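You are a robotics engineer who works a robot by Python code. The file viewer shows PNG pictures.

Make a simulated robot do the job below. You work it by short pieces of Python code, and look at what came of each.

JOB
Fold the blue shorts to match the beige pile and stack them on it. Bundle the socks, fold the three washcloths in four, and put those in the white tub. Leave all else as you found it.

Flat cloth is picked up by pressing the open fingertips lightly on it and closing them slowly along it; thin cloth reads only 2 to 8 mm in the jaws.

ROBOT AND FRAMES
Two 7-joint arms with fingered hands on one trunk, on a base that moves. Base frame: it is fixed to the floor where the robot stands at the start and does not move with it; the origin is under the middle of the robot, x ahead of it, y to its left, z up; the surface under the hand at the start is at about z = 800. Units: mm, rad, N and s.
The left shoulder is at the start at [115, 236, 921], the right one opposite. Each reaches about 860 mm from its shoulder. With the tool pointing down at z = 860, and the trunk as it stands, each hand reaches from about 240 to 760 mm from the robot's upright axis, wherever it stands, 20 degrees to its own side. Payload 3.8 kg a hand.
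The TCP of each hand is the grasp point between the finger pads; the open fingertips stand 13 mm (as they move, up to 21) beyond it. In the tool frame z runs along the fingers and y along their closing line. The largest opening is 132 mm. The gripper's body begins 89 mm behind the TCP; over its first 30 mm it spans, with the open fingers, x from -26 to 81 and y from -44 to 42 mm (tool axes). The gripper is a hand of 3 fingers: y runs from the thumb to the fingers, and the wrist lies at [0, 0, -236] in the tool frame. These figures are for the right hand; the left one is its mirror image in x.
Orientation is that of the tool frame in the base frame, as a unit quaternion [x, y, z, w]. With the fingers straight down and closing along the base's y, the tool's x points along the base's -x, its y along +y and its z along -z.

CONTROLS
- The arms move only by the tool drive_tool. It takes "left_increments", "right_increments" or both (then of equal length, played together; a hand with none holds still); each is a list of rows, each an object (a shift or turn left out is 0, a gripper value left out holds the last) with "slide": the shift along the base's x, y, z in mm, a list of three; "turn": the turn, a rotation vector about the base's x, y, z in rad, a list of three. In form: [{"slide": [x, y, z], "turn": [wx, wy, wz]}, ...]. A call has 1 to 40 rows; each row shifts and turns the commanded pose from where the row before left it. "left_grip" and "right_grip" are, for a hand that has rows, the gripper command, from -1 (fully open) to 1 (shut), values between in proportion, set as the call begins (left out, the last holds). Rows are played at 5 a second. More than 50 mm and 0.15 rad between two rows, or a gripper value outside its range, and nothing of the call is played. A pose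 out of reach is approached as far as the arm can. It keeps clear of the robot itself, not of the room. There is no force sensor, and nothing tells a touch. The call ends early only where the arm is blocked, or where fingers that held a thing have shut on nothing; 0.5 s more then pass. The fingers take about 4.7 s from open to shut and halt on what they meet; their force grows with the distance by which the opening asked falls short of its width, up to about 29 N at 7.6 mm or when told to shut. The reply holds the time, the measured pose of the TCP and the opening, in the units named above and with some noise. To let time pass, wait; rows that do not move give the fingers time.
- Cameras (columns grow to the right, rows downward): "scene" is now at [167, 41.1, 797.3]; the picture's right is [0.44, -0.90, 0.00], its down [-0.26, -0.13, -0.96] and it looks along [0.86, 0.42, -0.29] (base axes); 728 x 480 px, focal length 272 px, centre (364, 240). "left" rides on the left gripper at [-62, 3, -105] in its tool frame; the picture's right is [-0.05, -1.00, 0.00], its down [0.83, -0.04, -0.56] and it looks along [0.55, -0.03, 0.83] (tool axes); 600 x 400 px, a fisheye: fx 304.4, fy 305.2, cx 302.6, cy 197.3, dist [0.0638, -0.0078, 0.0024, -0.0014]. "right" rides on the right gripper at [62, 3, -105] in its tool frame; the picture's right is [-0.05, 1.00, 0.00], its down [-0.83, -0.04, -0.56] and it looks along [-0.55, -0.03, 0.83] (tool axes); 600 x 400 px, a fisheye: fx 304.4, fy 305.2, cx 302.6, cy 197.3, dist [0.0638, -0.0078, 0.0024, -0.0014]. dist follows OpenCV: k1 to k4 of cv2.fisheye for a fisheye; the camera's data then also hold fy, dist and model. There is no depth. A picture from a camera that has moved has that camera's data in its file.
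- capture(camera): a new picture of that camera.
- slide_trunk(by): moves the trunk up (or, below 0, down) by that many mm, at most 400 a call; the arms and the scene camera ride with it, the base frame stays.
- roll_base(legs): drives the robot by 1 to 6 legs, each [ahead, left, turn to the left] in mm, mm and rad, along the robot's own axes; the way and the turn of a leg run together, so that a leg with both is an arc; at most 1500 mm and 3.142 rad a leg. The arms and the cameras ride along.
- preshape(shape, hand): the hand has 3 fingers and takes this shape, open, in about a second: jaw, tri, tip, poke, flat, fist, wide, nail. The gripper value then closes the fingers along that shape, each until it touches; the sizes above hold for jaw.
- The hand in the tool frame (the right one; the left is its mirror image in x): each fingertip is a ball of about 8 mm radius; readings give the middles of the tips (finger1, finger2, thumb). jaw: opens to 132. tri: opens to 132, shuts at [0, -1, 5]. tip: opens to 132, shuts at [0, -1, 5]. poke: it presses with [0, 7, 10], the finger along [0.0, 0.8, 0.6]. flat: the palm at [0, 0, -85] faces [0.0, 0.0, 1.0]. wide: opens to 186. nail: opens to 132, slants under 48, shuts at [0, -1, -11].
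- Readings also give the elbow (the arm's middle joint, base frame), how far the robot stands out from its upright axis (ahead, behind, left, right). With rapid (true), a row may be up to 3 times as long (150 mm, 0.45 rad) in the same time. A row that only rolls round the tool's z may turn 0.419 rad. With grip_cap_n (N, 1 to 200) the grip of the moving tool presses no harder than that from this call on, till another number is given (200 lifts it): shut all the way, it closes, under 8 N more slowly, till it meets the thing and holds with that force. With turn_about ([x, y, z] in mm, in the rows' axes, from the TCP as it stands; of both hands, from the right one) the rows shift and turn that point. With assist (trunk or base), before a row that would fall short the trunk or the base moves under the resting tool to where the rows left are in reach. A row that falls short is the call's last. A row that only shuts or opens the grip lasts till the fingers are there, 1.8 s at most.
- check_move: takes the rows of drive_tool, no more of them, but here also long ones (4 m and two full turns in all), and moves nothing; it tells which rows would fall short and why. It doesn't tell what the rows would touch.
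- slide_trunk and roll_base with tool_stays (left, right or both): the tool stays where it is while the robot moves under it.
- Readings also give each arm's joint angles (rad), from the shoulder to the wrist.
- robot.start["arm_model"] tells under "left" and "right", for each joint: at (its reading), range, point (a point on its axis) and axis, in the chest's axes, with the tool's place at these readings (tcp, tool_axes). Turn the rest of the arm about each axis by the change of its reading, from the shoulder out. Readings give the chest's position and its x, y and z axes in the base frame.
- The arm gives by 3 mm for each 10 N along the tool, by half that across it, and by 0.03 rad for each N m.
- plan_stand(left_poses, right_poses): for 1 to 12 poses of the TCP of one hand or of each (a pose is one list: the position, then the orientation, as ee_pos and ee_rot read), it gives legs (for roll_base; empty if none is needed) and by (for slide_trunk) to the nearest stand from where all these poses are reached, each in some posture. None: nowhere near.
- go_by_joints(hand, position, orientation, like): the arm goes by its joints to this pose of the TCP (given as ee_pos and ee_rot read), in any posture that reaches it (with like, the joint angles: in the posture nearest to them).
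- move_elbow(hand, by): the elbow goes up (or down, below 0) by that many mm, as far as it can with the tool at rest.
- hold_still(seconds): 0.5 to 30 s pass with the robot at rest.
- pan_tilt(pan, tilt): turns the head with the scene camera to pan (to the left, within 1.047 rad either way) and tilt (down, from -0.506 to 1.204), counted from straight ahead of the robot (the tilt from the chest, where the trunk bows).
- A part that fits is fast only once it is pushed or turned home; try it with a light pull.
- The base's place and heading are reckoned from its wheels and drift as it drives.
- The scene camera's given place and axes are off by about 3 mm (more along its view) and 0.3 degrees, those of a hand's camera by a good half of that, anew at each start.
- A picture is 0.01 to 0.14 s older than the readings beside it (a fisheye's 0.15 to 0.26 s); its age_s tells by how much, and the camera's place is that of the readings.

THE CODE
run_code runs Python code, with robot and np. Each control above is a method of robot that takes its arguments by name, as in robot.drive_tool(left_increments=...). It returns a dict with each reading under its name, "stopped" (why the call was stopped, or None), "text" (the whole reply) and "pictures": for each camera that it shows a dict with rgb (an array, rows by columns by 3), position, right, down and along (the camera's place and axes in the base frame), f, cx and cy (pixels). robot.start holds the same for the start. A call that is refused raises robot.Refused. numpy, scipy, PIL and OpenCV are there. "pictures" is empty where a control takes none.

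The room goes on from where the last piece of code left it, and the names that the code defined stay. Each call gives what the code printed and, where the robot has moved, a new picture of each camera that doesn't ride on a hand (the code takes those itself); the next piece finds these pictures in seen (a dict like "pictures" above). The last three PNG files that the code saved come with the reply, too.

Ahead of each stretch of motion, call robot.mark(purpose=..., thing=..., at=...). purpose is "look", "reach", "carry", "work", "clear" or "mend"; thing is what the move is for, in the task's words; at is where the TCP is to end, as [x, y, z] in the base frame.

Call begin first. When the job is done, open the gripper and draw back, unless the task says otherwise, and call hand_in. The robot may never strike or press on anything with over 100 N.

Request:
begin()

```text
The code runs in /workdir/runs/start0.
t: 0.0
left_ee_pos: [298.3, 402.8, 966.6]
left_ee_rot: [0.004, 1.0, -0.001, 0.003]
left_opening: 132.0
left_shape: jaw
left_fingertips: [[-12.1, 74.0, 5.3], [11.8, 74.2, 4.7], [0.3, -74.8, 4.1]]
left_joint angles: [1.667, 2.459, -0.492, 2.042, -0.756, 1.861, -1.164]
left_elbow: [33.9, 496.9, 1096.1]
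right_ee_pos: [429.5, 77.1, 971.0]
right_ee_rot: [0.002, 1.0, 0.003, 0.0]
right_opening: 132.0
right_shape: jaw
right_fingertips: [[12.5, 73.9, 5.0], [-11.6, 73.6, 5.0], [0.6, -74.5, 3.8]]
right_joint angles: [2.758, 0.59, -1.276, 1.391, 2.107, -1.822, -0.063]
right_elbow: [384.8, -206.0, 1117.0]
trunk travel left (down, up): [-222.0, 260.0]
robot x, y, heading: [-2.5, 3.7, -0.001]
stands out: [480.0, 300.0, 580.0, 290.0]
chest position: [69.8, -0.1, 928.2]
chest axes: [[0.7995, 0.0, -0.6007], [0.0, 1.0, 0.0], [0.6007, 0.0, 0.7995]]
head pan, tilt: [0.456, 0.291]
at 0 s; pictures: scene
```

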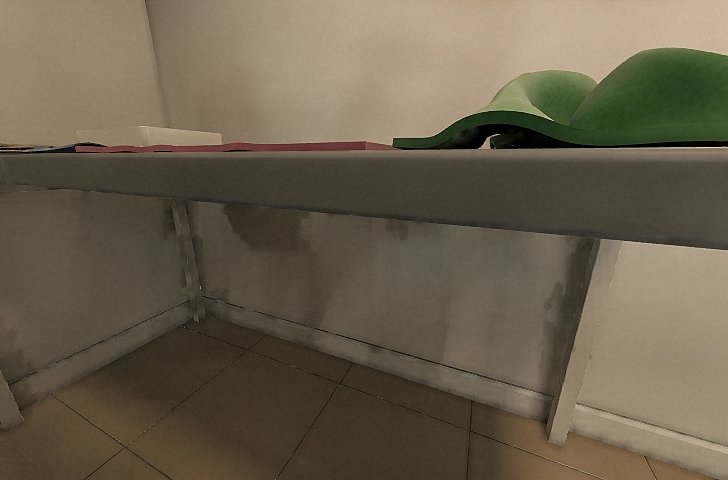

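```python
from PIL import Image
import json
print({k:(v if k not in('pictures','text') else None) for k,v in robot.start.items()})
for c in ['left','right']:
    r=robot.capture(camera=c)
    p=r['pictures'][c]
    print({k:v for k,v in p.items() if k!='rgb'})
    Image.fromarray(p['rgb']).resize((1200,800),Image.LANCZOS).save(c+'.png')
print([m for m in dir(robot) if not m.startswith('_')])
```

```text
{'stopped': None, 'text': None, 't': 0.0, 'left_ee_pos': [298.3, 402.8, 966.6], 'left_ee_rot': [0.004, 1.0, -0.001, 0.003], 'left_opening': 132.0, 'left_shape': 'jaw', 'left_fingertips': [[-12.1, 74.0, 5.3], [11.8, 74.2, 4.7], [0.3, -74.8, 4.1]], 'left_joint angles': [1.667, 2.459, -0.492, 2.042, -0.756, 1.861, -1.164], 'left_elbow': [33.9, 496.9, 1096.1], 'right_ee_pos': [429.5, 77.1, 971.0], 'right_ee_rot': [0.002, 1.0, 0.003, 0.0], 'right_opening': 132.0, 'right_shape': 'jaw', 'right_fingertips': [[12.5, 73.9, 5.0], [-11.6, 73.6, 5.0], [0.6, -74.5, 3.8]], 'right_joint angles': [2.758, 0.59, -1.276, 1.391, 2.107, -1.822, -0.063], 'right_elbow': [384.8, -206.0, 1117.0], 'trunk travel left (down, up)': [-222.0, 260.0], 'robot x, y, heading': [-2.5, 3.7, -0.001], 'stands out': [480.0, 300.0, 580.0, 290.0], 'chest position': [69.8, -0.1, 928.2], 'chest axes': [[0.7995, 0.0, -0.6007], [0.0, 1.0, 0.0], [0.6007, 0.0, 0.7995]], 'head pan, tilt': [0.456, 0.291], 'pictures': None, 'arm_model': {'left': {'at': [1.66644, 2.45987, -0.49236, 2.04221, -0.7552, 1.86139, -1.16466], 'range': [[-1.15192, 2.96706], [-0.40143, 2.56563], [-2.56563, 2.56563], [0.03491, 2.51327], [-2.86234, 2.86234], [-2.00713, 2.00713], [-3.00197, 3.00197]], 'point': [[20.0, 173.9, 0.0], [40.3, 236.3, 21.3], [-13.2, 314.6, 40.2], [-128.9, 496.9, 112.4], [-89.4, 481.3, 202.6], [16.8, 403.3, 356.2], [50.0, 403.2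, 312.4]], 'axis': [[0.0, -0.9553, -0.2955], [-0.0956, -0.2942, 0.951], [0.5531, -0.81, -0.195], [0.7745, 0.5861, -0.2379], [-0.5247, 0.3852, -0.7591], [0.3217, 0.9154, 0.2421], [-0.6048, 0.0019, 0.7964]], 'slides': [False, False, False, False, False, False, False], 'tcp': [159.7, 402.9, 168.0], 'tool_axes': [[-0.7963, 0.0083, -0.6048], [0.0077, 1.0, 0.0035], [0.6048, -0.0019, -0.7964]]}, 'right': {'at': [2.75762, 0.59062, -1.27618, 1.3912, 2.10609, -1.82143, -0.0637], 'range': [[-1.15192, 2.96706], [-0.40143, 2.56563], [-2.56563, 2.56563], [0.03491, 2.51327], [-2.86234, 2.86234], [-2.00713, 2.00713], [-3.00197, 3.00197]], 'point': [[20.0, -173.9, 0.0], [27.6, -231.3, 37.6], [62.4, -232.4, 127.8], [138.4, -205.8, 340.7], [140.3, -119.4, 390.4], [120.1, 75.9, 439.3], [153.2, 76.2, 395.3]], 'axis': [[0.0, -0.9553, 0.2955], [0.9272, -0.1107, -0.3579], [0.359, -0.0112, 0.9333], [-0.9184, -0.1826, 0.351], [-0.0997, 0.9653, 0.2413], [0.7978, -0.0674, 0.5992], [0.6008, 0.0049, -0.7994]], 'slides': [False, False, False, False, False, False, False], 'tcp': [262.1, 77.1, 250.3], 'tool_axes': [[-0.7994, 0.0038, -0.6008], [0.0001, 1.0, 0.0062], [0.6008, 0.0049, -0.7994]]}}}
{'position': array([ 359.5,  404.9, 1072.3]), 'right': array([ 0.0441, -0.9991,  0.0033]), 'down': array([-0.8334, -0.035 ,  0.5516]), 'along': array([-0.551 , -0.0271, -0.8341]), 'f': 304.4, 'cx': 302.6, 'cy': 197.3, 'fy': 305.2, 'dist': array([ 0.0638, -0.0078,  0.0024, -0.0014]), 'model': 'fisheye', 'age_s': 0.24}
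{'position': array([ 366.7,   80. , 1075.1]), 'right': array([0.0558, 0.9985, 0.0037]), 'down': array([ 0.8308, -0.0485,  0.5545]), 'along': array([ 0.5539, -0.0279, -0.8321]), 'f': 304.4, 'cx': 302.6, 'cy': 197.3, 'fy': 305.2, 'dist': array([ 0.0638, -0.0078,  0.0024, -0.0014]), 'model': 'fisheye', 'age_s': 0.175}
['Refused', 'start']
at 0 s; pictures: left.png, right.png
```

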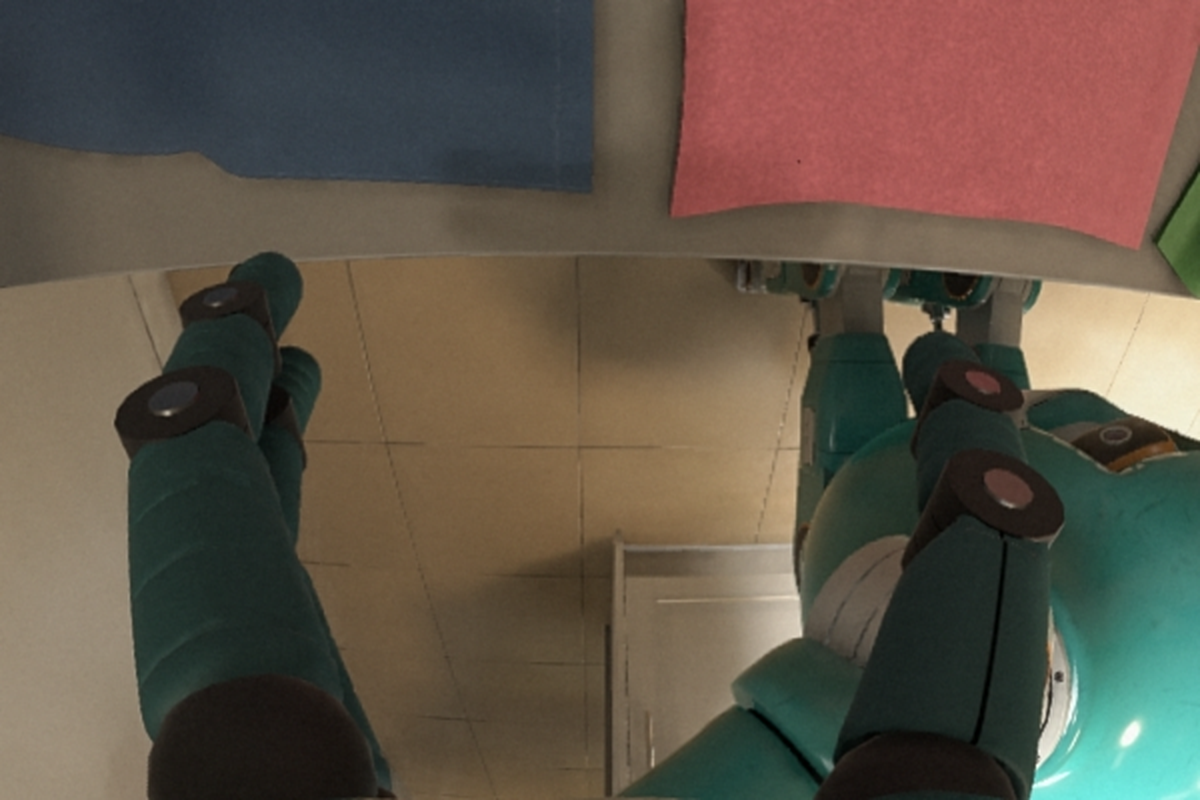

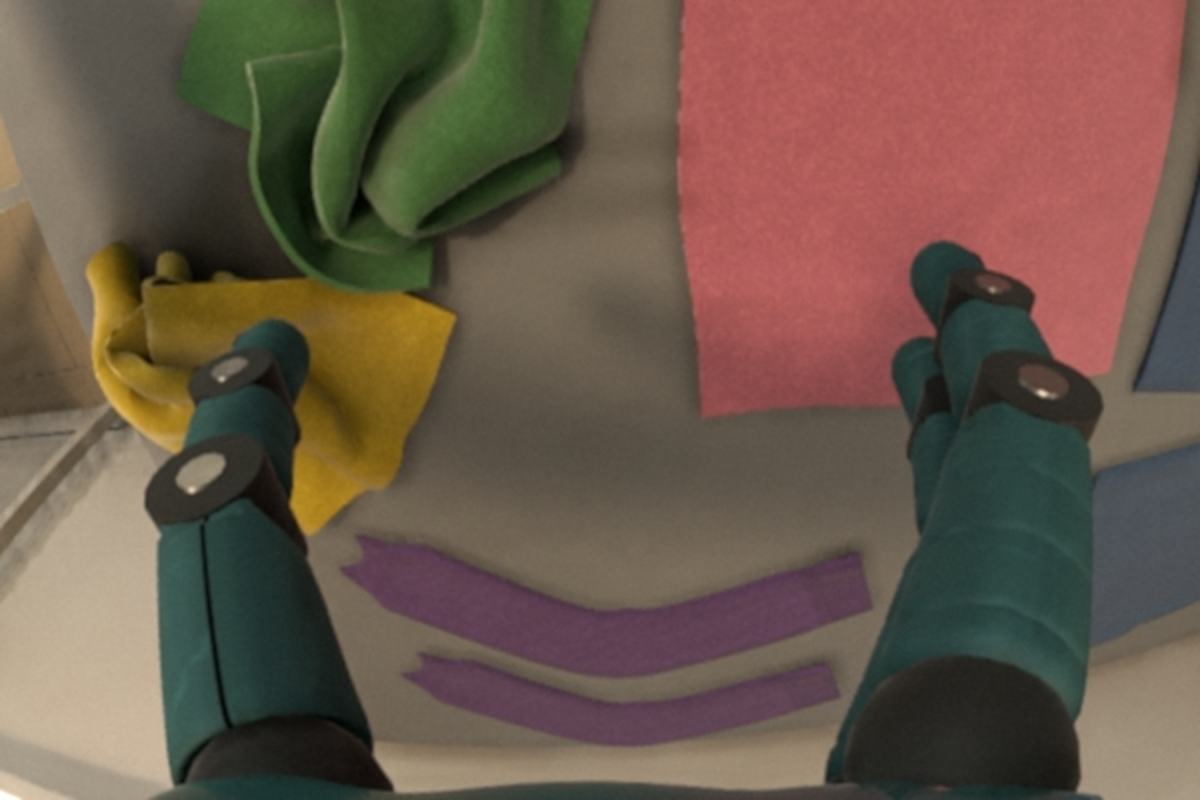

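```python
robot.mark(purpose="look", thing="the table with the laundry", at=[429,77,1230])
r=robot.slide_trunk(by=260)
print(r['text'])
r=robot.pan_tilt(pan=0.35,tilt=0.75)
print(r['text'])
```

```text
t: 3.8
left_ee_pos: [259.2, 402.3, 1269.0]
left_ee_rot: [0.003, 0.996, 0.0, 0.086]
left_opening: 132.0
left_shape: jaw
left_fingertips: [[-12.1, 74.0, 5.3], [11.8, 74.2, 4.7], [0.3, -74.8, 4.1]]
left_joint angles: [1.269, 1.995, -0.319, 1.936, -0.937, 2.009, -0.96]
left_elbow: [18.2, 535.1, 1323.0]
right_ee_pos: [431.6, 76.4, 1227.9]
right_ee_rot: [0.002, 1.0, 0.003, -0.003]
right_opening: 132.0
right_shape: jaw
right_fingertips: [[12.5, 73.9, 5.0], [-11.6, 73.6, 5.0], [0.6, -74.5, 3.8]]
right_joint angles: [2.082, 0.321, -0.963, 0.993, 1.754, -2.005, -0.34]
right_elbow: [314.1, -166.1, 1333.0]
trunk travel left (down, up): [-482.0, 0.0]
robot x, y, heading: [-2.3, 3.7, -0.001]
stands out: [480.0, 280.0, 610.0, 310.0]
chest position: [-16.8, -0.3, 1183.2]
chest axes: [[0.9925, -0.0001, -0.1219], [0.0001, 1.0, 0.0001], [0.1219, -0.0002, 0.9925]]
head pan, tilt: [0.456, 0.291]
the left hand was carried 39.0 mm aside
t: 5.1
left_ee_pos: [257.1, 402.5, 1270.4]
left_ee_rot: [0.003, 0.996, 0.0, 0.086]
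left_opening: 132.0
left_shape: jaw
left_fingertips: [[-12.1, 74.0, 5.3], [11.8, 74.2, 4.7], [0.3, -74.8, 4.1]]
left_joint angles: [1.271, 1.997, -0.319, 1.934, -0.935, 2.009, -0.96]
left_elbow: [17.1, 535.2, 1322.9]
right_ee_pos: [430.0, 77.4, 1230.0]
right_ee_rot: [0.002, 1.0, 0.003, -0.001]
right_opening: 132.0
right_shape: jaw
right_fingertips: [[12.5, 73.9, 5.0], [-11.6, 73.6, 5.0], [0.6, -74.5, 3.8]]
right_joint angles: [2.086, 0.319, -0.963, 0.991, 1.754, -2.007, -0.34]
right_elbow: [313.2, -164.9, 1334.1]
trunk travel left (down, up): [-482.0, 0.0]
robot x, y, heading: [-2.5, 3.7, -0.001]
stands out: [480.0, 280.0, 610.0, 310.0]
chest position: [-18.1, -0.1, 1183.7]
chest axes: [[0.9927, 0.0, -0.1207], [0.0, 1.0, 0.0], [0.1207, 0.0, 0.9927]]
head pan, tilt: [0.353, 0.752]
at 5 s; pictures: scene
```

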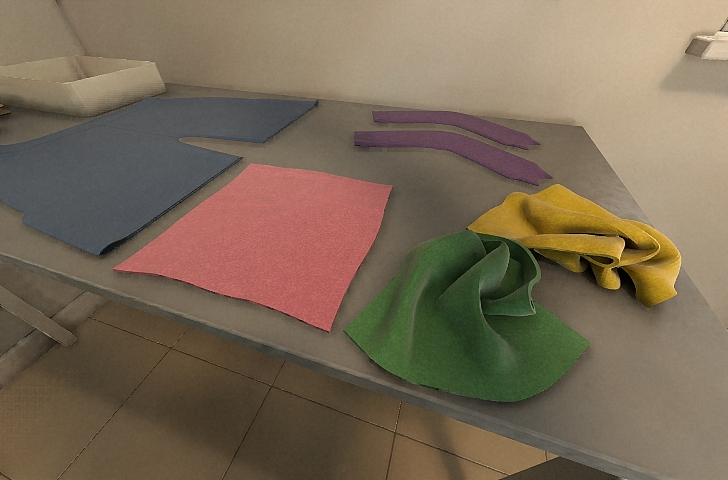

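```python
import cv2, pickle
S={}
S['a']=seen['scene']
print({k:v for k,v in S['a'].items() if k!='rgb'})
def save(p,name,s=2):
    im=Image.fromarray(p['rgb']); im.resize((im.width*s,im.height*s),Image.LANCZOS).save(name+'.png')
def cap(c):
    return robot.capture(camera=c)['pictures'][c]
r=robot.pan_tilt(pan=1.04,tilt=0.6)
S['b']=cap('scene'); save(S['b'],'b')
print({k:v for k,v in S['b'].items() if k!='rgb'})
S['l1']=cap('left'); S['r1']=cap('right')
save(S['l1'],'left'); save(S['r1'],'right')
```

```text
{'position': array([ 185.8,   28.5, 1048.7]), 'right': array([ 0.3445, -0.9388,  0.    ]), 'down': array([-0.6411, -0.2353, -0.7305]), 'along': array([ 0.6858,  0.2517, -0.6829]), 'f': 271.9, 'cx': 364.0, 'cy': 240.0, 'age_s': 0.03}
{'position': array([ 169.7,   63.3, 1061.5]), 'right': array([ 0.7166, -0.6975,  0.    ]), 'down': array([-0.395 , -0.4058, -0.8242]), 'along': array([ 0.5749,  0.5906, -0.5663]), 'f': 271.9, 'cx': 364.0, 'cy': 240.0, 'age_s': 0.032}
at 6 s; pictures: scene, b.png, left.png, right.png
```

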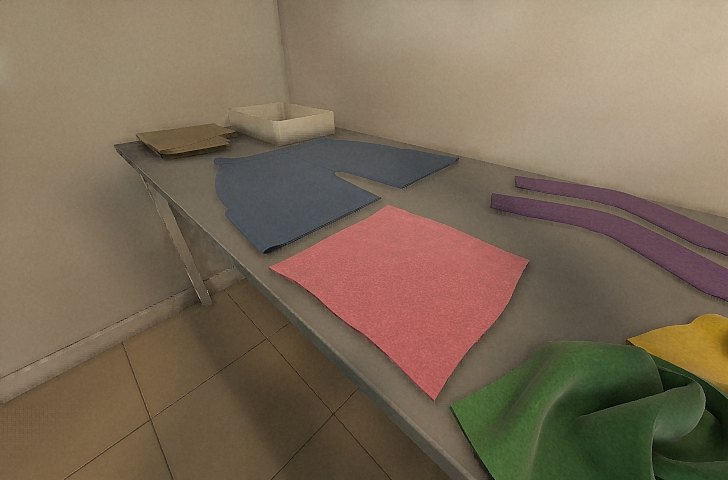

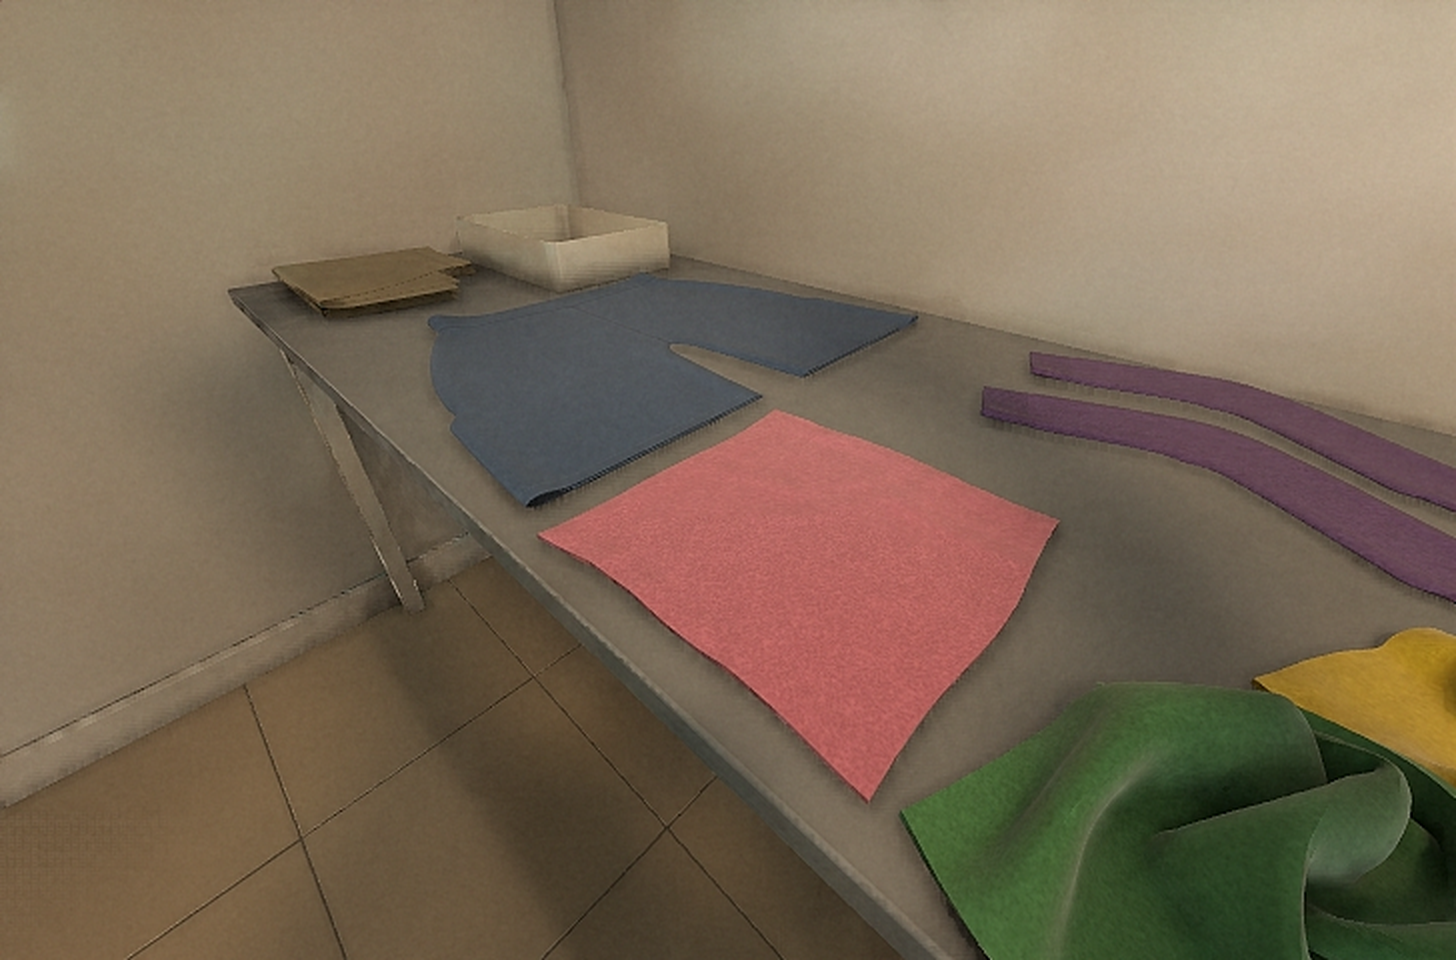

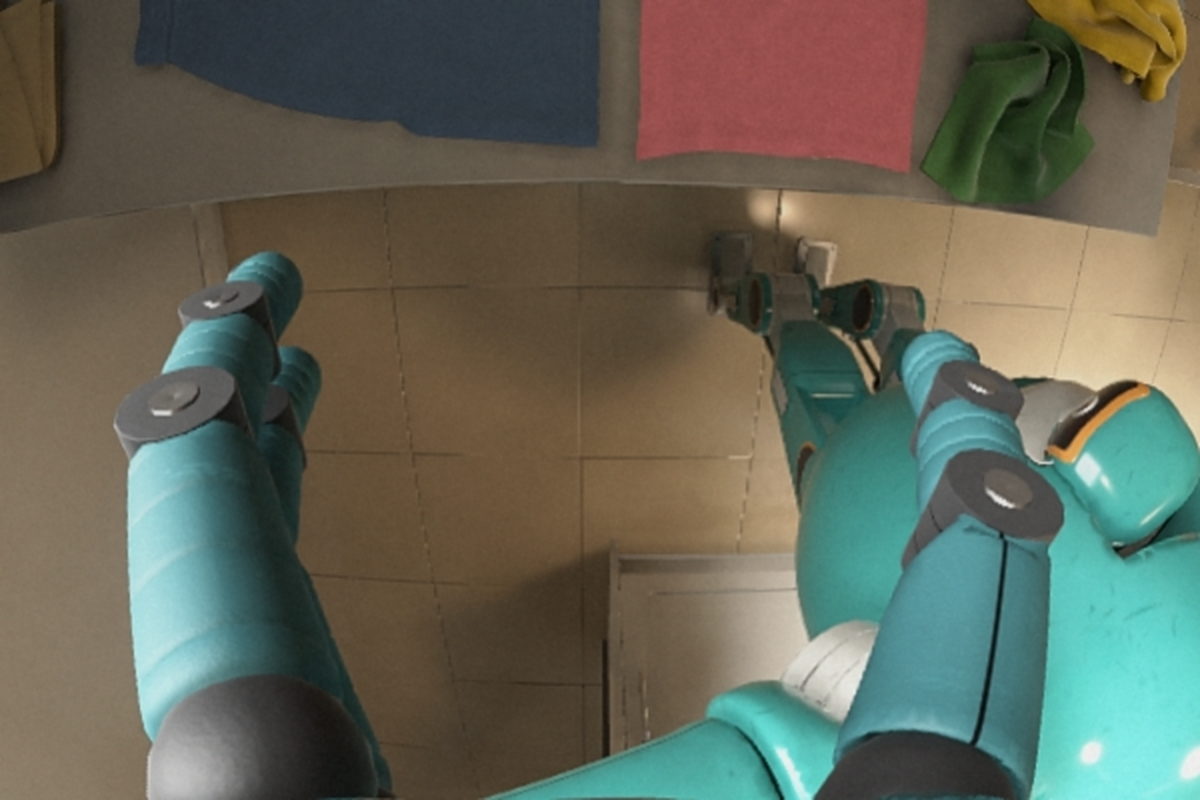

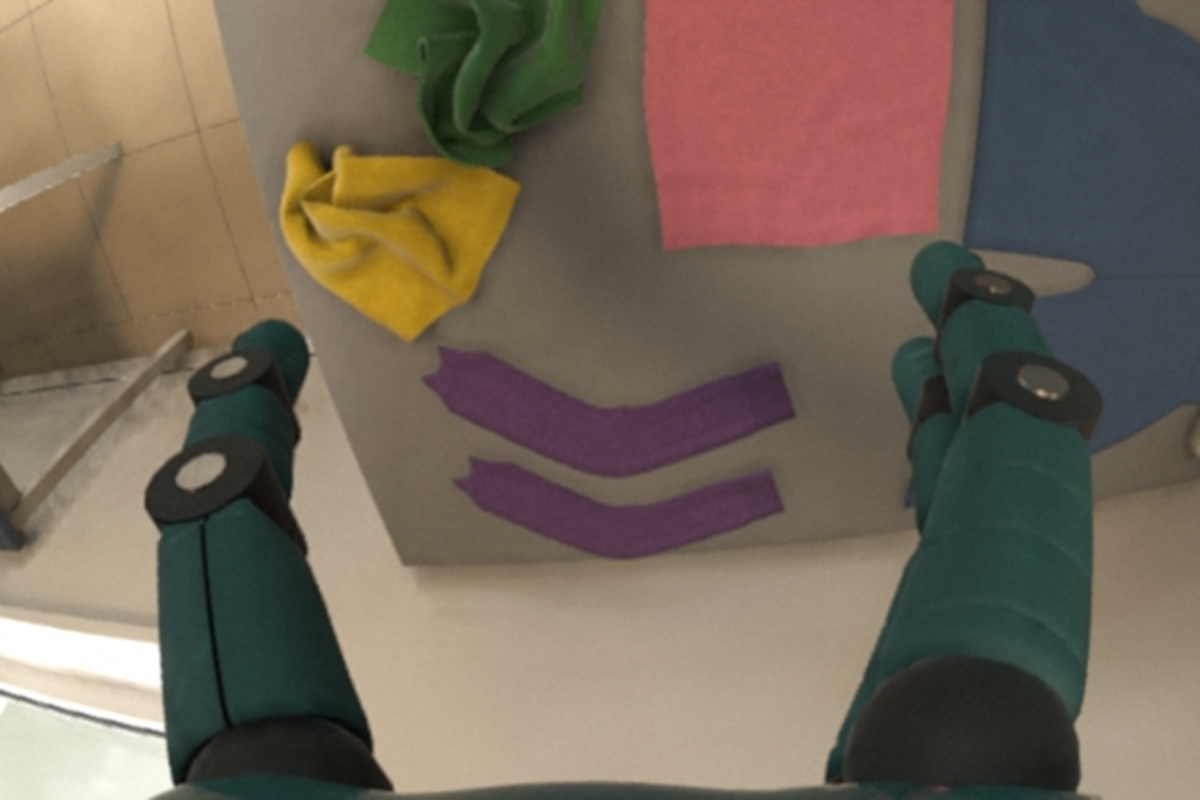

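```python
from PIL import ImageDraw
from scipy.spatial.transform import Rotation as Rot
def proj(p,X):
    X=np.asarray(X,float); d=X-p['position']
    x=d@p['right']; y=d@p['down']; z=d@p['along']
    if p.get('model')=='fisheye':
        r=np.hypot(x,y); th=np.arctan2(r,z); k=p['dist']
        thd=th*(1+k[0]*th**2+k[1]*th**4+k[2]*th**6+k[3]*th**8)
        s=thd/np.maximum(r,1e-9)
        u=p['cx']+p['f']*x*s; v=p['cy']+p['fy']*y*s
        bad=th>1.45
    else:
        u=p['cx']+p['f']*x/np.maximum(z,1e-6); v=p['cy']+p['f']*y/np.maximum(z,1e-6); bad=z<=1
    u=np.where(bad,-1e4,u); v=np.where(bad,-1e4,v)
    return np.stack([u,v],-1)
def ray(p,u,v):
    if p.get('model')=='fisheye':
        a=(u-p['cx'])/p['f']; b=(v-p['cy'])/p['fy']; thd=np.hypot(a,b); k=p['dist']; th=thd
        for i in range(20): th=thd/(1+k[0]*th**2+k[1]*th**4+k[2]*th**6+k[3]*th**8)
        s=np.sin(th)/max(thd,1e-9); d=a*s*p['right']+b*s*p['down']+np.cos(th)*p['along']
    else:
        d=(u-p['cx'])/p['f']*p['right']+(v-p['cy'])/p['f']*p['down']+p['along']
    return d/np.linalg.norm(d)
def bp(p,u,v,z=800,s=1):
    if s!=1: u=(u+.5)/s-.5; v=(v+.5)/s-.5
    d=ray(p,u,v); return p['position']+d*(z-p['position'][2])/d[2]
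def tri(*obs):
    A=np.zeros((3,3)); b=np.zeros(3); L=[]
    for o in obs:
        p,u,v=o[:3]; s=o[3] if len(o)>3 else 1
        u=(u+.5)/s-.5; v=(v+.5)/s-.5
        d=ray(p,u,v); M=np.eye(3)-np.outer(d,d); A+=M; b+=M@p['position']; L.append((M,p['position']))
    X=np.linalg.solve(A,b)
    return X.round(1),[round(float(np.linalg.norm(M@(X-c))),1) for M,c in L]
def top(p,xr=(200,1000),yr=(-400,1400),z=800,sc=0.8,name=None,grid=100,gain=1.0):
    # image up=+x, left=+y
    xs=np.arange(xr[1],xr[0],-1/sc); ys=np.arange(yr[1],yr[0],-1/sc)
    Y,X=np.meshgrid(ys,xs)
    uv=proj(p,np.stack([X,Y,np.full_like(X,z)],-1)).astype(np.float32)
    im=cv2.remap(p['rgb'],uv[...,0],uv[...,1],cv2.INTER_CUBIC)
    im=np.clip(im.astype(float)*gain,0,255).astype(np.uint8)
    I=Image.fromarray(im); d=ImageDraw.Draw(I,'RGBA')
    if grid:
        for x in range(int(np.ceil(xr[0]/grid))*grid,int(xr[1]),grid):
            v=(xr[1]-x)*sc; d.line([(0,v),(I.width,v)],fill=(255,255,255,60)); d.text((2,v),str(x),fill=(255,255,0))
        for y in range(int(np.ceil(yr[0]/grid))*grid,int(yr[1]),grid):
            u=(yr[1]-y)*sc; d.line([(u,0),(u,I.height)],fill=(255,255,255,60)); d.text((u+2,2),str(y),fill=(255,255,0))
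    if name: I.save(name+'.png')
    return I
top(S['b'],name='t1',gain=1.3); top(S['r1'],name='t2',gain=1.3); top(S['l1'],name='t3',gain=1.3)
print(tri((S['a'],333,332),(S['b'],868,800,2),(S['l1'],908,171,2)))
print(tri((S['a'],393,185),(S['b'],1059,521,2),(S['r1'],664,249,2)))
print(tri((S['a'],113,268),(S['b'],538,536,2),(S['l1'],637,159,2)))
print(tri((S['a'],583,126),(S['r1'],403,565,2)))
```

```text
(array([297.4, 102.4, 808.4]), [1.7, 2.8, 1.7])
(array([559.9, 119.6, 812.6]), [3.6, 2.1, 5.5])
(array([280.9, 370.1, 810.8]), [1.2, 1.7, 2.3])
(array([ 978.5, -229.9,  805.8]), [2.6, 2.6])
at 6 s; pictures: t1.png, t2.png, t3.png
```

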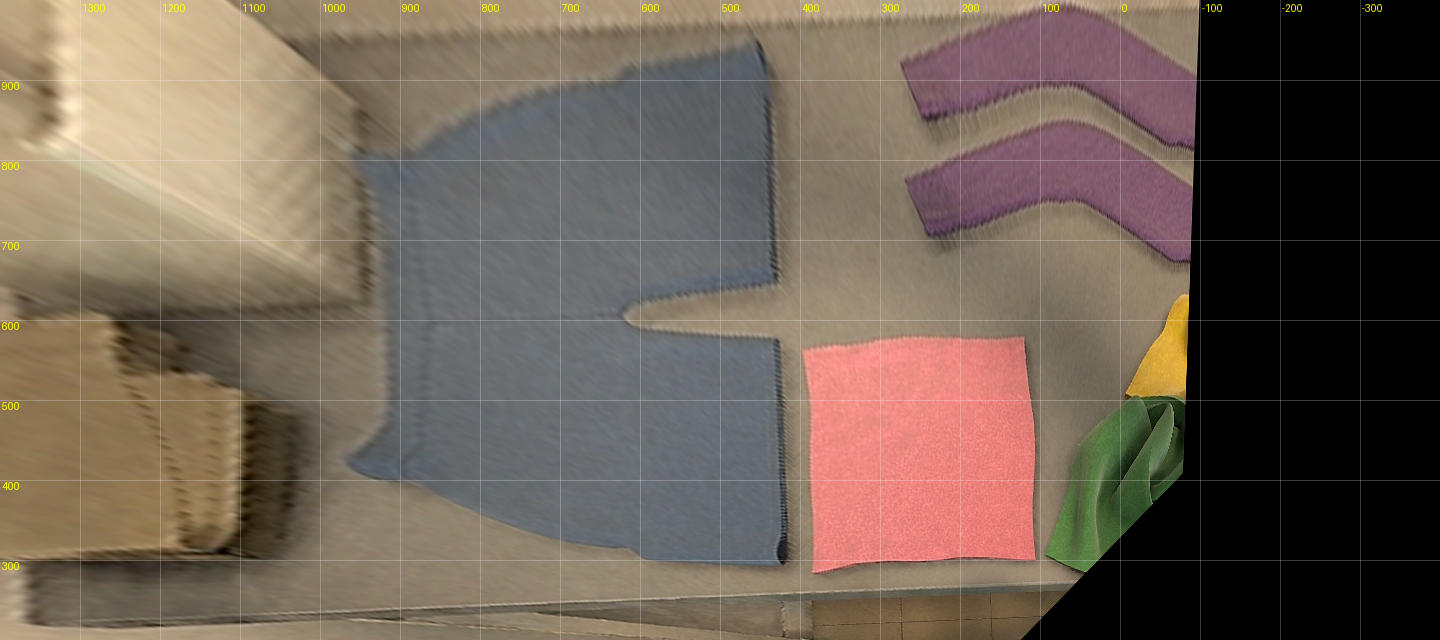

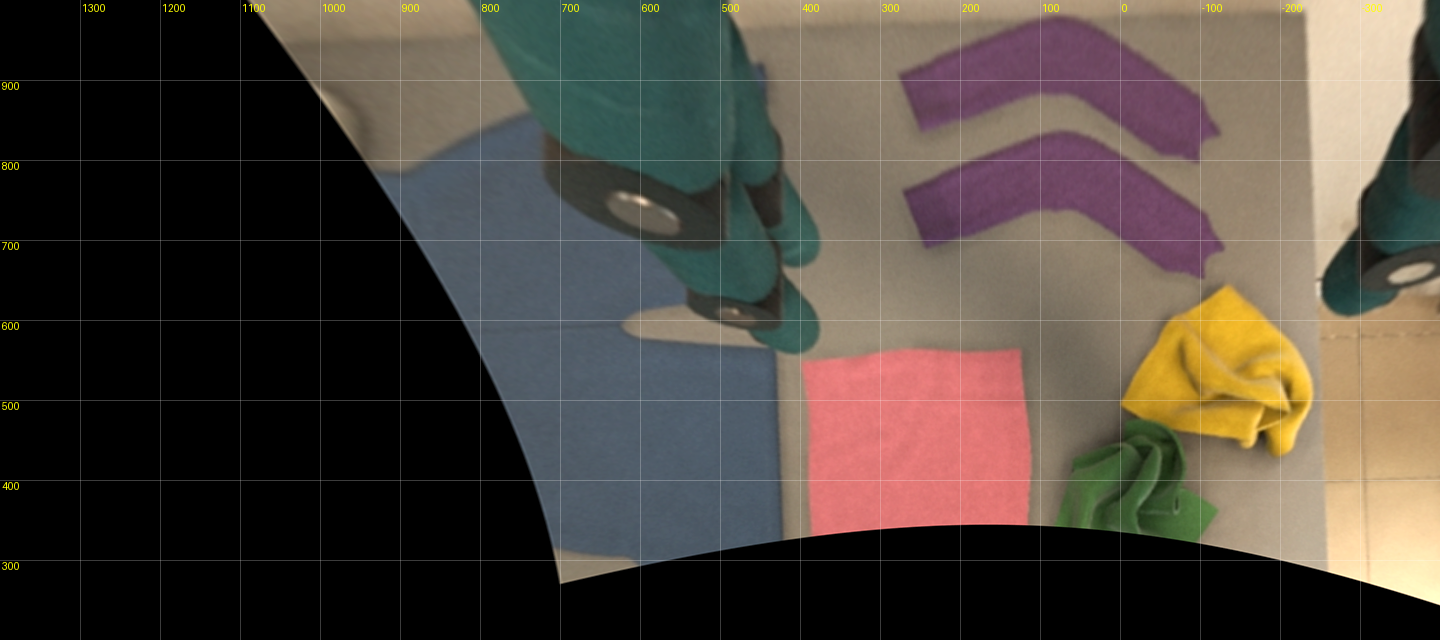

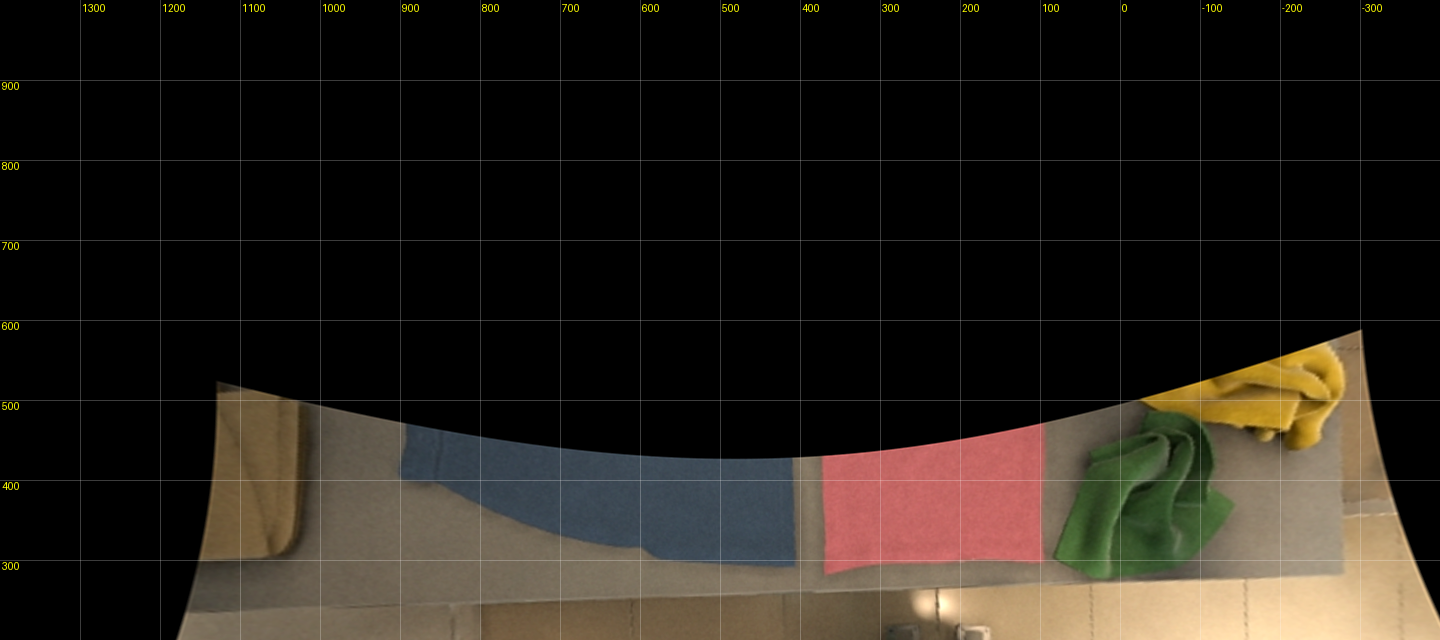

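```python
b=S['b']
print('wall base',bp(b,0,808,0,2),bp(b,380,612,0,2),'leg foot',bp(b,415,608,0,2))
print('table corner',bp(b,229,290,804,2),bp(b,672,255,804,2))
print('tub',bp(b,560,292,804,2),bp(b,669,268,804,2),bp(b,460,252,804,2))
def crop(p,box,s,name,gain=1.0):
    a=np.clip(p['rgb'].astype(float)*gain,0,255).astype(np.uint8)
    im=Image.fromarray(a).crop(box); im.resize((im.width*s,im.height*s),Image.BICUBIC).save(name+'.png')
crop(b,(110,85,350,175),6,'c1',1.5)
crop(S['l1'],(0,0,100,130),6,'c2',1.6)
s0=robot.start['pictures']['scene']
print('leg', bp(s0,10,428,0), bp(s0,197,320,0), bp(s0,555,445,0))
print('back wall', bp(s0,400,385,0), bp(s0,700,478,0),'left wall',bp(s0,100,368,0))
```

```text
wall base [-452.59180756 1342.50449652    0.        ] [ 197.62605979 1365.86188194    0.        ] leg foot [ 266.36699681 1317.69080187    0.        ]
table corner [ 220.76951135 1337.41735202  804.        ] [ 931.49628523 1016.73883982  804.        ]
tub [619.15150979 932.68569075 804.        ] [855.91410287 933.64876457 804.        ] [ 622.77592048 1357.36778237  804.        ]
leg [ 258.86086182 1304.24213689    0.        ] [ 888.26841586 1353.95618135    0.        ] [ 937.82510333 -199.29534725    0.        ]
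back wall [948.120001   276.56107385   0.        ] [1002.34305036 -524.61575895    0.        ] left wall [ 504.0555107  1375.10684425    0.        ]
at 6 s; pictures: c1.png, c2.png
```

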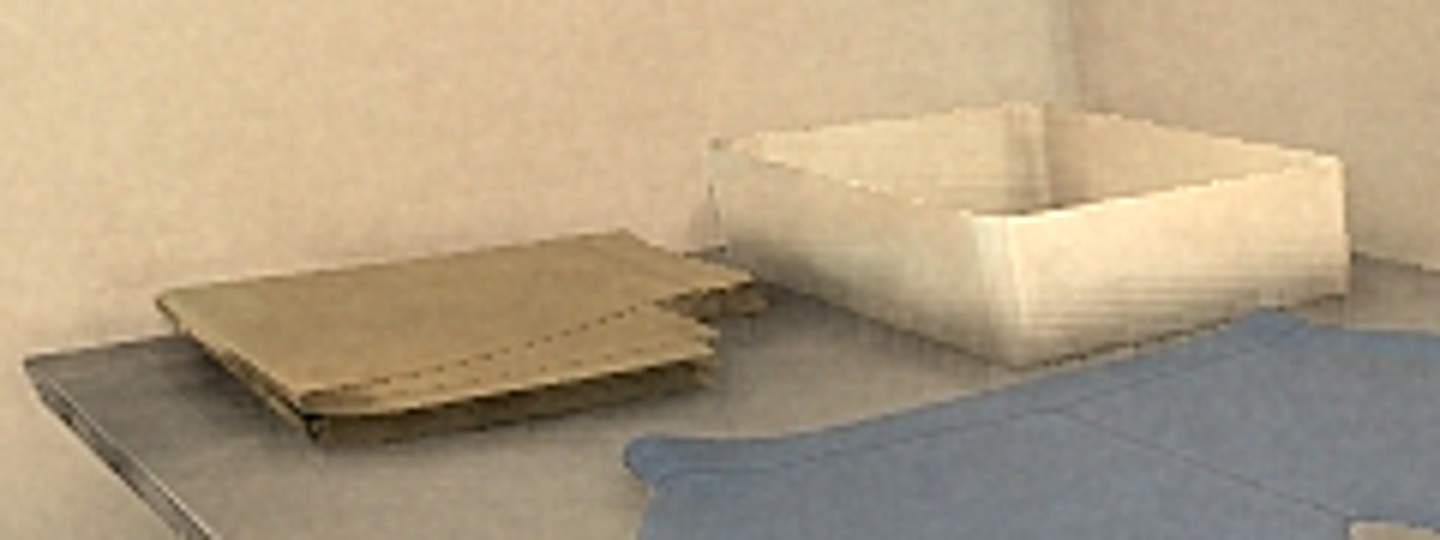

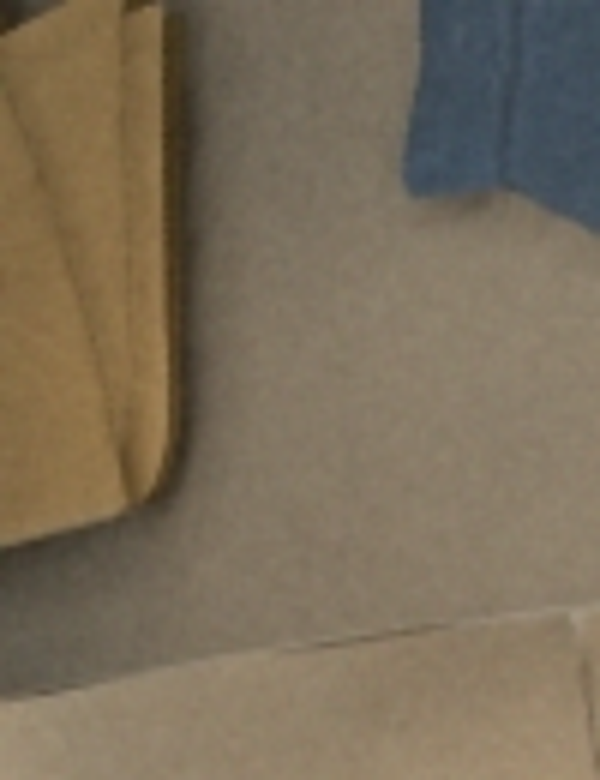

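```python
l1=S['l1']
print('cam',l1['position'], 'head px',proj(l1,S['b']['position'])*2, 'chest',proj(l1,[-18,0,1183])*2)
print('feet',bp(l1,730,232,0,2),bp(l1,818,240,0,2))
I=Image.fromarray(l1['rgb']).resize((1200,800),Image.LANCZOS); d=ImageDraw.Draw(I)
for z in [500,800,1000]:
  for x in [0,100,200]:
    pts=proj(l1,np.array([[x,y,z] for y in range(-200,201,50)]))*2
    d.line([tuple(q) for q in pts],fill={500:'red',800:'yellow',1000:'white'}[z]); d.text(tuple(pts[-1]),f'x{x} z{z}')
I.save('c1.png')
AM=robot.start['arm_model']
def fk(hand,q):
    m=AM[hand]; R=np.eye(3); t=np.zeros(3); P=[];A=[]
    for i in range(7):
        p=np.array(m['point'][i]); a=np.array(m['axis'][i]); a=a/np.linalg.norm(a)
        P.append(R@p+t); A.append(R@a)
        Ri=Rot.from_rotvec(a*(q[i]-m['at'][i])).as_matrix()
        t=R@(p-Ri@p)+t; R=R@Ri
    return R@np.array(m['tcp'])+t, R@np.array(m['tool_axes']).T, np.array(P), np.array(A)
def chest(r): return np.array(r['chest position']), np.array(r['chest axes']).T
r=robot.capture(camera='scene'); print(r.keys())
for h in ['left','right']:
    c,C=chest(r); p,R,P,A=fk(h,r[h+'_joint angles']); print(c+C@p, r[h+'_ee_pos'], Rot.from_matrix(C@R).as_quat()); print((c+P@C.T).round())
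```

```text
cam [ 299.8  404.7 1384.7] head px [1075.94630439  396.52258255] chest [1128.84364183  698.39516362]
feet [108.83380491  96.75507294   0.        ] [ 107.73007563 -117.81626307    0.        ]
dict_keys(['stopped', 'text', 'taken', 'pictures'])
Traceback (most recent call last):
  File "code6", line 23, in <module>
    c,C=chest(r); p,R,P,A=fk(h,r[h+'_joint angles']); print(c+C@p, r[h+'_ee_pos'], Rot.from_matrix(C@R).as_quat()); print((c+P@C.T).round())
        ~~~~~^^^
  File "code6", line 20, in chest
    def chest(r): return np.array(r['chest position']), np.array(r['chest axes']).T
                                  ~^^^^^^^^^^^^^^^^^^
KeyError: 'chest position'
at 6 s; pictures: c1.png
```

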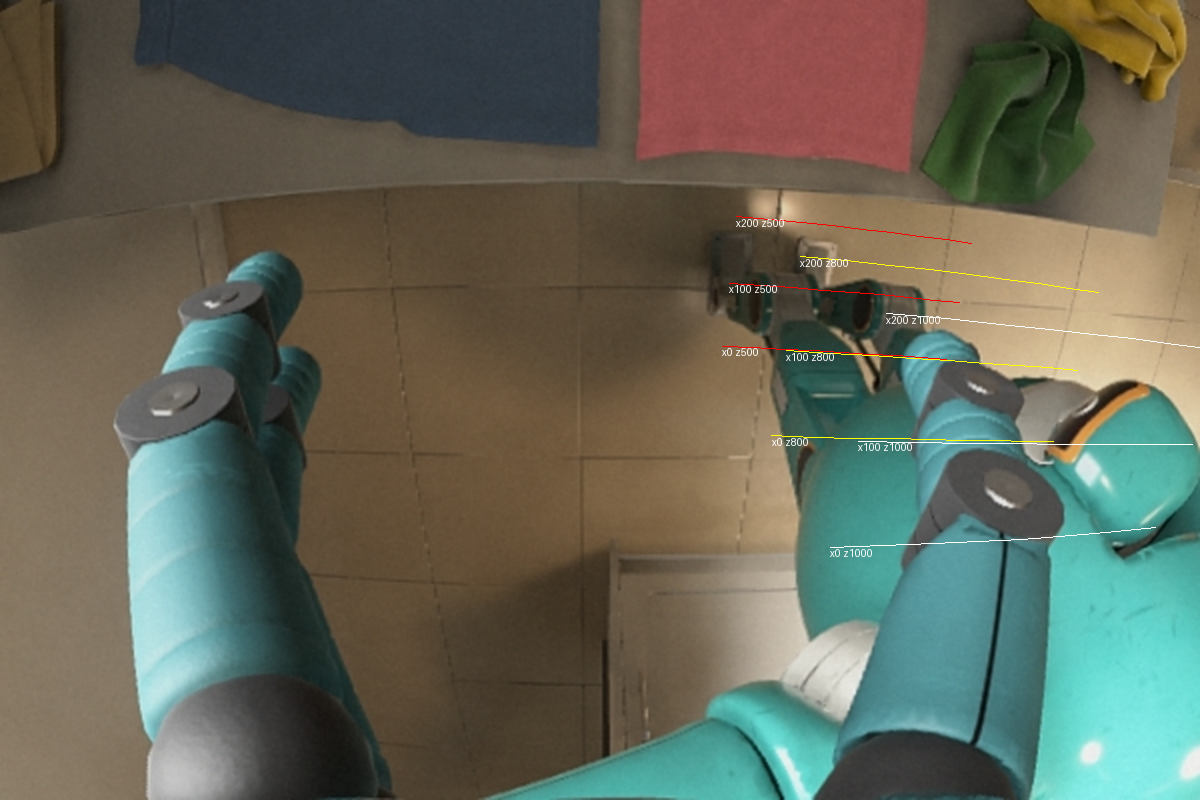

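```python
from scipy.optimize import least_squares
def chest_at(h,bx=0,by=0,th=0):
    s=h/260; p=np.array([72.3+(-15.6-72.3)*s,-3.8,928.2+255.5*s]); pit=0.6444+(0.121-0.6444)*s
    Rz=Rot.from_euler('z',th).as_matrix()
    return np.array([bx,by,0])+Rz@p, Rz@Rot.from_euler('y',pit).as_matrix()
R0=Rot.from_quat([0,1,0,0])
def ori(yaw=0,tilt=0,tdir=0):
    # yaw of the closing line about z (0: fingers at +y), fingers leaning toward heading tdir by tilt (deg)
    ax=np.array([np.sin(np.radians(tdir)),-np.cos(np.radians(tdir)),0])
    return Rot.from_rotvec(ax*np.radians(tilt))*Rot.from_euler('z',yaw,degrees=True)*R0
def ik(hand,pos,rot,ch,q0=None,n=1):
    c,C=ch; pt=C.T@(np.array(pos)-c); Rt=C.T@rot.as_matrix()
    lo,hi=np.array(AM[hand]['range']).T
    best=None
    for k in range(n):
        q=np.array(q0 if (q0 is not None and k==0) else np.random.uniform(lo,hi)); q=np.clip(q,lo+.03,hi-.03); qs=q.copy()
        def f(q):
            p,R,_,_=fk(hand,q)
            return np.r_[p-pt,200*Rot.from_matrix(R@Rt.T).as_rotvec(),0.3*(q-qs)]
        s=least_squares(f,q,bounds=(lo+.02,hi-.02),max_nfev=60)
        e=np.linalg.norm(s.fun[:6])
        if best is None or e<best[0]-0.5: best=(e,s.x)
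        if e<1: break
    return best
qL=[1.271, 1.997, -0.319, 1.934, -0.935, 2.009, -0.96]; qR=[2.086, 0.319, -0.963, 0.991, 1.754, -2.007, -0.34]
for h in [260,200,140]:
  for bx in [100,140]:
    ch=chest_at(h,bx,660,0.036)
    out=[]
    for t in [0,15,25,35]:
        out.append((t,round(ik('right',[900,465,815],ori(0,t),ch,qR)[0]),round(ik('left',[770,875,815],ori(0,t),ch,qL)[0])))
    print(h,bx,out)
for t in [0,20]:
    print(robot.plan_stand(right_poses=[[900,465,815]+list(ori(0,t).as_quat())],left_poses=[[770,875,815]+list(ori(0,t).as_quat())])['text'])
```

```text
260 100 [(0, 107, 30), (15, 71, 0), (25, 49, 0), (35, 29, 0)]
260 140 [(0, 79, 4), (15, 42, 0), (25, 19, 0), (35, 0, 0)]
200 100 [(0, 83, 8), (15, 46, 0), (25, 22, 0), (35, 0, 0)]
200 140 [(0, 57, 0), (15, 18, 0), (25, 0, 0), (35, 0, 0)]
140 100 [(0, 65, 0), (15, 26, 0), (25, 1, 0), (35, 0, 0)]
140 140 [(0, 39, 0), (15, 0, 0), (25, 0, 0), (35, 0, 0)]
legs: None
by: None
legs: [[150.0, 600.0, 0.0], [0.0, 0.0, 0.262]]
by: -100.0
at 6 s; pictures: scene
```

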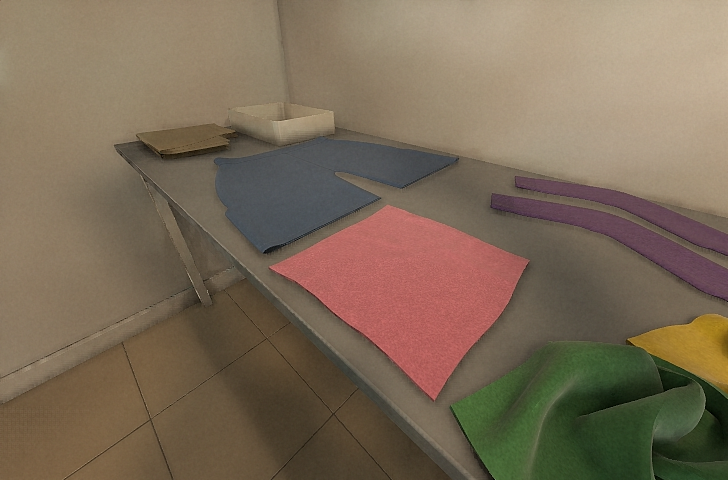

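```python
ST={}
def upd(r,show=False):
    for k,v in r.items():
        if k not in('pictures','text'): ST[k]=v
    if r.get('stopped'): print('STOPPED',r['stopped'])
    if show: print(r['text'])
    return r
def brief():
    for h in ['left','right']:
        print(h,ST[h+'_ee_pos'],ST[h+'_ee_rot'],'open',ST[h+'_opening'],'q',ST[h+'_joint angles'],'elbow',ST[h+'_elbow'])
    print('t',ST['t'],'base',ST['robot x, y, heading'],'trunk',ST['trunk travel left (down, up)'])
def leg_to(x,y,th,frm=None):
    bx,by,bt=frm if frm is not None else ST['robot x, y, heading']
    d=th-bt; a=bt+d/2; s=np.sinc(d/2/np.pi)
    dx,dy=x-bx,y-by
    return [float((np.cos(a)*dx+np.sin(a)*dy)/s),float((-np.sin(a)*dx+np.cos(a)*dy)/s),float(d)]
ST['robot x, y, heading']=[-2.5,3.7,-0.001]
robot.mark(purpose="reach", thing="blue shorts", at=[540,790,1230])
legs=[leg_to(100,450,0),leg_to(135,620,0.22,[100,450,0])]
print(legs)
r=upd(robot.roll_base(legs=legs),True)
S['c']=cap('scene'); S['l2']=cap('left'); S['r2']=cap('right')
save(S['c'],'b'); save(S['l2'],'left'); save(S['r2'],'right')
```

```text
[[102.2768414583332, 446.35121280833283, 0.001], [53.55871932750317, 165.46377959072967, 0.22]]
t: 12.9
left_ee_pos: [298.0, 1070.0, 1270.4]
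left_ee_rot: [-0.104, 0.991, 0.009, 0.087]
left_opening: 132.0
left_shape: jaw
left_fingertips: [[-12.1, 74.0, 5.3], [11.8, 74.2, 4.7], [0.3, -74.8, 4.1]]
left_joint angles: [1.271, 2.002, -0.319, 1.934, -0.935, 2.007, -0.963]
left_elbow: [34.1, 1145.8, 1323.9]
right_ee_pos: [536.6, 788.8, 1230.9]
right_ee_rot: [-0.106, 0.994, 0.003, -0.001]
right_opening: 132.0
right_shape: jaw
right_fingertips: [[12.5, 73.9, 5.0], [-11.6, 73.6, 5.0], [0.6, -74.5, 3.8]]
right_joint angles: [2.087, 0.321, -0.963, 0.993, 1.754, -2.007, -0.339]
right_elbow: [475.0, 525.9, 1334.9]
trunk travel left (down, up): [-482.0, 0.0]
robot x, y, heading: [134.9, 621.6, 0.218]
stands out: [480.0, 280.0, 610.0, 310.0]
chest position: [115.7, 617.2, 1183.3]
chest axes: [[0.9696, 0.2127, -0.1209], [-0.2143, 0.9768, -0.0003], [0.118, 0.0262, 0.9927]]
head pan, tilt: [0.799, 0.602]
at 13 s; pictures: scene, b.png, left.png, right.png
```

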